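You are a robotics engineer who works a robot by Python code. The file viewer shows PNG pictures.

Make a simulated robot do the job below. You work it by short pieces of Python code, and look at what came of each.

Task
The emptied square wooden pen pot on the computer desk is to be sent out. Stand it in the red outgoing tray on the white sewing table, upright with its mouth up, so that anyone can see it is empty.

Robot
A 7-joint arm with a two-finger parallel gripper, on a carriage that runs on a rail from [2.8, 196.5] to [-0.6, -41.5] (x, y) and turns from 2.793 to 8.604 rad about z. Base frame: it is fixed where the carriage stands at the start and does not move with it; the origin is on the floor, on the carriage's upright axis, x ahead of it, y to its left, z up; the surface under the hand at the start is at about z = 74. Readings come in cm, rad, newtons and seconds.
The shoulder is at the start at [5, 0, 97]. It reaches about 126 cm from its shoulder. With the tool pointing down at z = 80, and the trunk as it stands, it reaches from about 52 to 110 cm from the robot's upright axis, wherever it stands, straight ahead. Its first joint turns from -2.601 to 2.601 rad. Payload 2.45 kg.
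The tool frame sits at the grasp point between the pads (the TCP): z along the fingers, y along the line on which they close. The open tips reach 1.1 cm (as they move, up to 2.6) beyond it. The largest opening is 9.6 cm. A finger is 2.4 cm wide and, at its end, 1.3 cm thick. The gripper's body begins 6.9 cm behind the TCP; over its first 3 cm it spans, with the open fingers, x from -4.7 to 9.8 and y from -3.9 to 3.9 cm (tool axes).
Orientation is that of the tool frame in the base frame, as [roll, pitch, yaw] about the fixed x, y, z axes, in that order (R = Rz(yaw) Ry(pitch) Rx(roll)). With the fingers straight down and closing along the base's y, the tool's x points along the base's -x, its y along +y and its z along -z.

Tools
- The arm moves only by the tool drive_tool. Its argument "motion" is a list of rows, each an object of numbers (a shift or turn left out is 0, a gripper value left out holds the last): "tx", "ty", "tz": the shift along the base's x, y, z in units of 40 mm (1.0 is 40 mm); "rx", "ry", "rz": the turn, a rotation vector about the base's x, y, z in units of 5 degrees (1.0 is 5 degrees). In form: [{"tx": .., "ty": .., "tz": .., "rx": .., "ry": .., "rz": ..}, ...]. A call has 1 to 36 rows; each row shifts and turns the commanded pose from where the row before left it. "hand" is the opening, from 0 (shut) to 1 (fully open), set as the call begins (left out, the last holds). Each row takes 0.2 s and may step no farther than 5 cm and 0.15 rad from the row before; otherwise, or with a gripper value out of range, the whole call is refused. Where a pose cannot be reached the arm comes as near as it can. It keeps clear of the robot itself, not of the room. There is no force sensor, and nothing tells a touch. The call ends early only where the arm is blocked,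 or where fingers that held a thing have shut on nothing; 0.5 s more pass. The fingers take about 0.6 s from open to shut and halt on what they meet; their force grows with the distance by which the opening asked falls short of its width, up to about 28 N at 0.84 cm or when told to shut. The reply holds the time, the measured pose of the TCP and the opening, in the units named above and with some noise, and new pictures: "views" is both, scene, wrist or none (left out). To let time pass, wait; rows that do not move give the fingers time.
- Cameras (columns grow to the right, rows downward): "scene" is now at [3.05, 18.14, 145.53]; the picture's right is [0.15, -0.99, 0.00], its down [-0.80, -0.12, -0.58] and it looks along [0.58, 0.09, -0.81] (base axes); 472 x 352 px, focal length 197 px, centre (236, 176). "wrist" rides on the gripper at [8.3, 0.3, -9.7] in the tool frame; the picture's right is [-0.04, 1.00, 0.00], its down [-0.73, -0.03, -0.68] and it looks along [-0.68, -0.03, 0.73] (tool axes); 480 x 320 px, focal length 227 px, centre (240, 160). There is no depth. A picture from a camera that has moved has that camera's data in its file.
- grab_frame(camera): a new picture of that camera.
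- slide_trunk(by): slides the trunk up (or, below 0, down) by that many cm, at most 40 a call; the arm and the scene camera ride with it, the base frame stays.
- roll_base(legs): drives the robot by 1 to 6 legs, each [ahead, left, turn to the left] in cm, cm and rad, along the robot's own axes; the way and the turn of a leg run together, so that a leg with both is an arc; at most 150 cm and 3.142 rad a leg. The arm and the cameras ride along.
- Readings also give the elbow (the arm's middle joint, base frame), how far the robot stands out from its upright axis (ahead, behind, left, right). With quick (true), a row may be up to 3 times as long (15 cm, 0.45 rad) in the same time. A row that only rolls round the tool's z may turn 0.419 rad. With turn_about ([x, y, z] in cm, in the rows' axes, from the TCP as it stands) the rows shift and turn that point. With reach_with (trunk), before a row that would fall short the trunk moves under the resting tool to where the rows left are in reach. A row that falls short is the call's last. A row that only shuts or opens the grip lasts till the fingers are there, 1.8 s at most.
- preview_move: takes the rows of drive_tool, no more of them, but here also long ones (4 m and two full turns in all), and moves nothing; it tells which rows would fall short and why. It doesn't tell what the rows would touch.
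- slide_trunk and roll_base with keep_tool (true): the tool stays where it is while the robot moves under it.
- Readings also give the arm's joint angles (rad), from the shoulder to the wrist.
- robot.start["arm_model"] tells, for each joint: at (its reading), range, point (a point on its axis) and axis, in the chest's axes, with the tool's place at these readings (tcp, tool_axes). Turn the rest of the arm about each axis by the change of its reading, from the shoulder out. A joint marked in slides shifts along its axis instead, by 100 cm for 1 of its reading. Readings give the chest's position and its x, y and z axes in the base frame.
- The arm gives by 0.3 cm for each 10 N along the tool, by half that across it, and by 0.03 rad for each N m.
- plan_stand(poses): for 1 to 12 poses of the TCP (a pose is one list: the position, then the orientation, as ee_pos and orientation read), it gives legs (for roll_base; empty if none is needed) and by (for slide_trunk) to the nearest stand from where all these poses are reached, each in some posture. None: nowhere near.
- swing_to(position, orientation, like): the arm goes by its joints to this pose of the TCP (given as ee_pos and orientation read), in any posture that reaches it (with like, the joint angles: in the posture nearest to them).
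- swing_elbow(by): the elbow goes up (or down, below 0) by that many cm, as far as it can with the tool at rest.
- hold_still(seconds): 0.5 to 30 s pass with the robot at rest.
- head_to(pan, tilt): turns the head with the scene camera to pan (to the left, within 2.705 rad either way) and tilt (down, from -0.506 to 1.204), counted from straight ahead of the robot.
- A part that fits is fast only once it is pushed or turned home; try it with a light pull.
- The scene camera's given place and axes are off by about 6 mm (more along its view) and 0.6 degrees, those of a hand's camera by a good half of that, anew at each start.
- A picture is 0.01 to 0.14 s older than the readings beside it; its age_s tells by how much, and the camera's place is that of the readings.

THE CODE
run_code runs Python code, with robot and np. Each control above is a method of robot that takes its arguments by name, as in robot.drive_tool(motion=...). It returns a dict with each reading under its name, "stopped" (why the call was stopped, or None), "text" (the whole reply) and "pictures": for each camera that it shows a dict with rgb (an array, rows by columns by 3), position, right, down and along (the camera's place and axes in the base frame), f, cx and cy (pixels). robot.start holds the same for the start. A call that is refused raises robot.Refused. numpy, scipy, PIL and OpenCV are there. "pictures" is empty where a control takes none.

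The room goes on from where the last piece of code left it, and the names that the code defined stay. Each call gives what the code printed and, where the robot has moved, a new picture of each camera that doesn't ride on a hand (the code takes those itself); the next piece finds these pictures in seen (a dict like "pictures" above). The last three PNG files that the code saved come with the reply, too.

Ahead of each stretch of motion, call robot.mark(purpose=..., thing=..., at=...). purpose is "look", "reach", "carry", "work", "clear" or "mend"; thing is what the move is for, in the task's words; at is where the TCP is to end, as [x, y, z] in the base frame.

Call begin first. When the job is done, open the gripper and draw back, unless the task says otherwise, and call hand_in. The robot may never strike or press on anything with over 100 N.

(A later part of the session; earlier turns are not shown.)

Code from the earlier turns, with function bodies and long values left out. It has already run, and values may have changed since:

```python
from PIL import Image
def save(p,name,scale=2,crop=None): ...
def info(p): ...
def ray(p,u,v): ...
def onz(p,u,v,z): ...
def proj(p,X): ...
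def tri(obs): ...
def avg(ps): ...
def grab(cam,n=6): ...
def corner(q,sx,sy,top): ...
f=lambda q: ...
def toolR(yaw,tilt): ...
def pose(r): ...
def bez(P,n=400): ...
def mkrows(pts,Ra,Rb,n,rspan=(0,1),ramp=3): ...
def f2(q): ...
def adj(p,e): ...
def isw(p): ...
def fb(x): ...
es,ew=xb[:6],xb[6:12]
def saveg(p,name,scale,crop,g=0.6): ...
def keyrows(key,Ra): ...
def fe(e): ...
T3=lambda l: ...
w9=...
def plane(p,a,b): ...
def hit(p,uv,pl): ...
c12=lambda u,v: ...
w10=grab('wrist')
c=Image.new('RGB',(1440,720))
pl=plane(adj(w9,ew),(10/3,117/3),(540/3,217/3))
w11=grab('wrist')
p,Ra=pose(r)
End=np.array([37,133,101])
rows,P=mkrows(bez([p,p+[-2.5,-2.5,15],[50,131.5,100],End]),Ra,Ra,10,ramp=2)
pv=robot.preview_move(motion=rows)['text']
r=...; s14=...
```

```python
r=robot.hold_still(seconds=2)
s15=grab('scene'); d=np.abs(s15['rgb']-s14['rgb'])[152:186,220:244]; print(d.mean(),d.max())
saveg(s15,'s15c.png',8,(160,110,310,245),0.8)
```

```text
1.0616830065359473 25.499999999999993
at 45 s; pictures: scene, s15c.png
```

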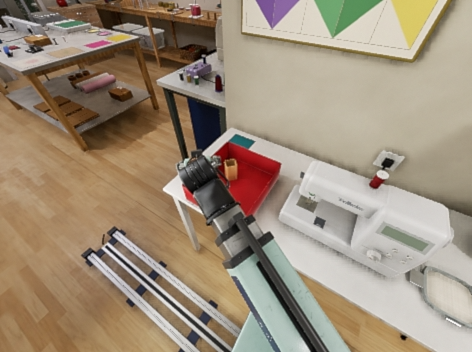

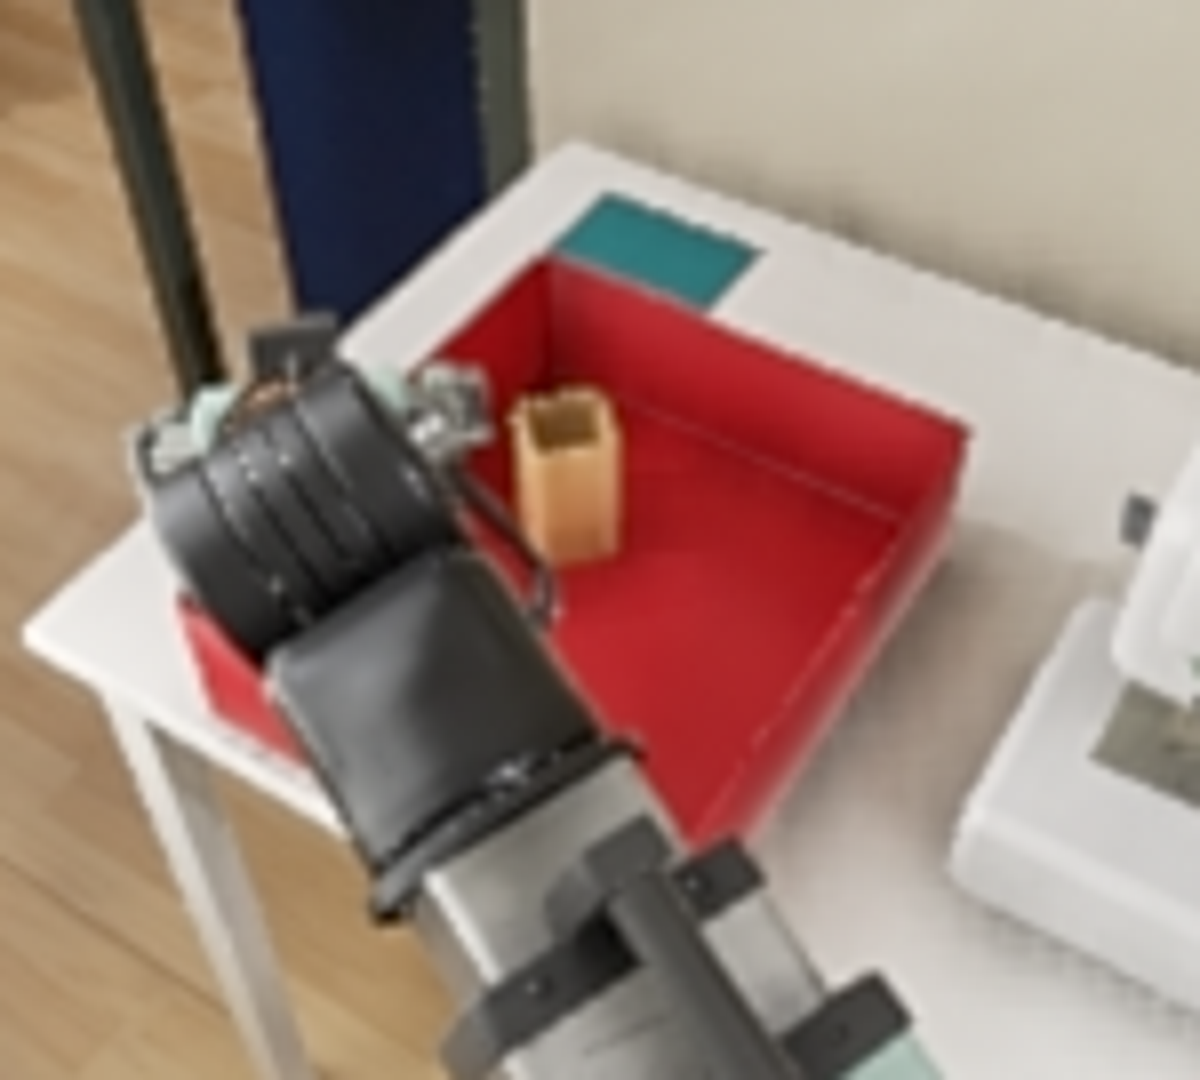

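Request:
hand_in()

```text
Handed in.
```

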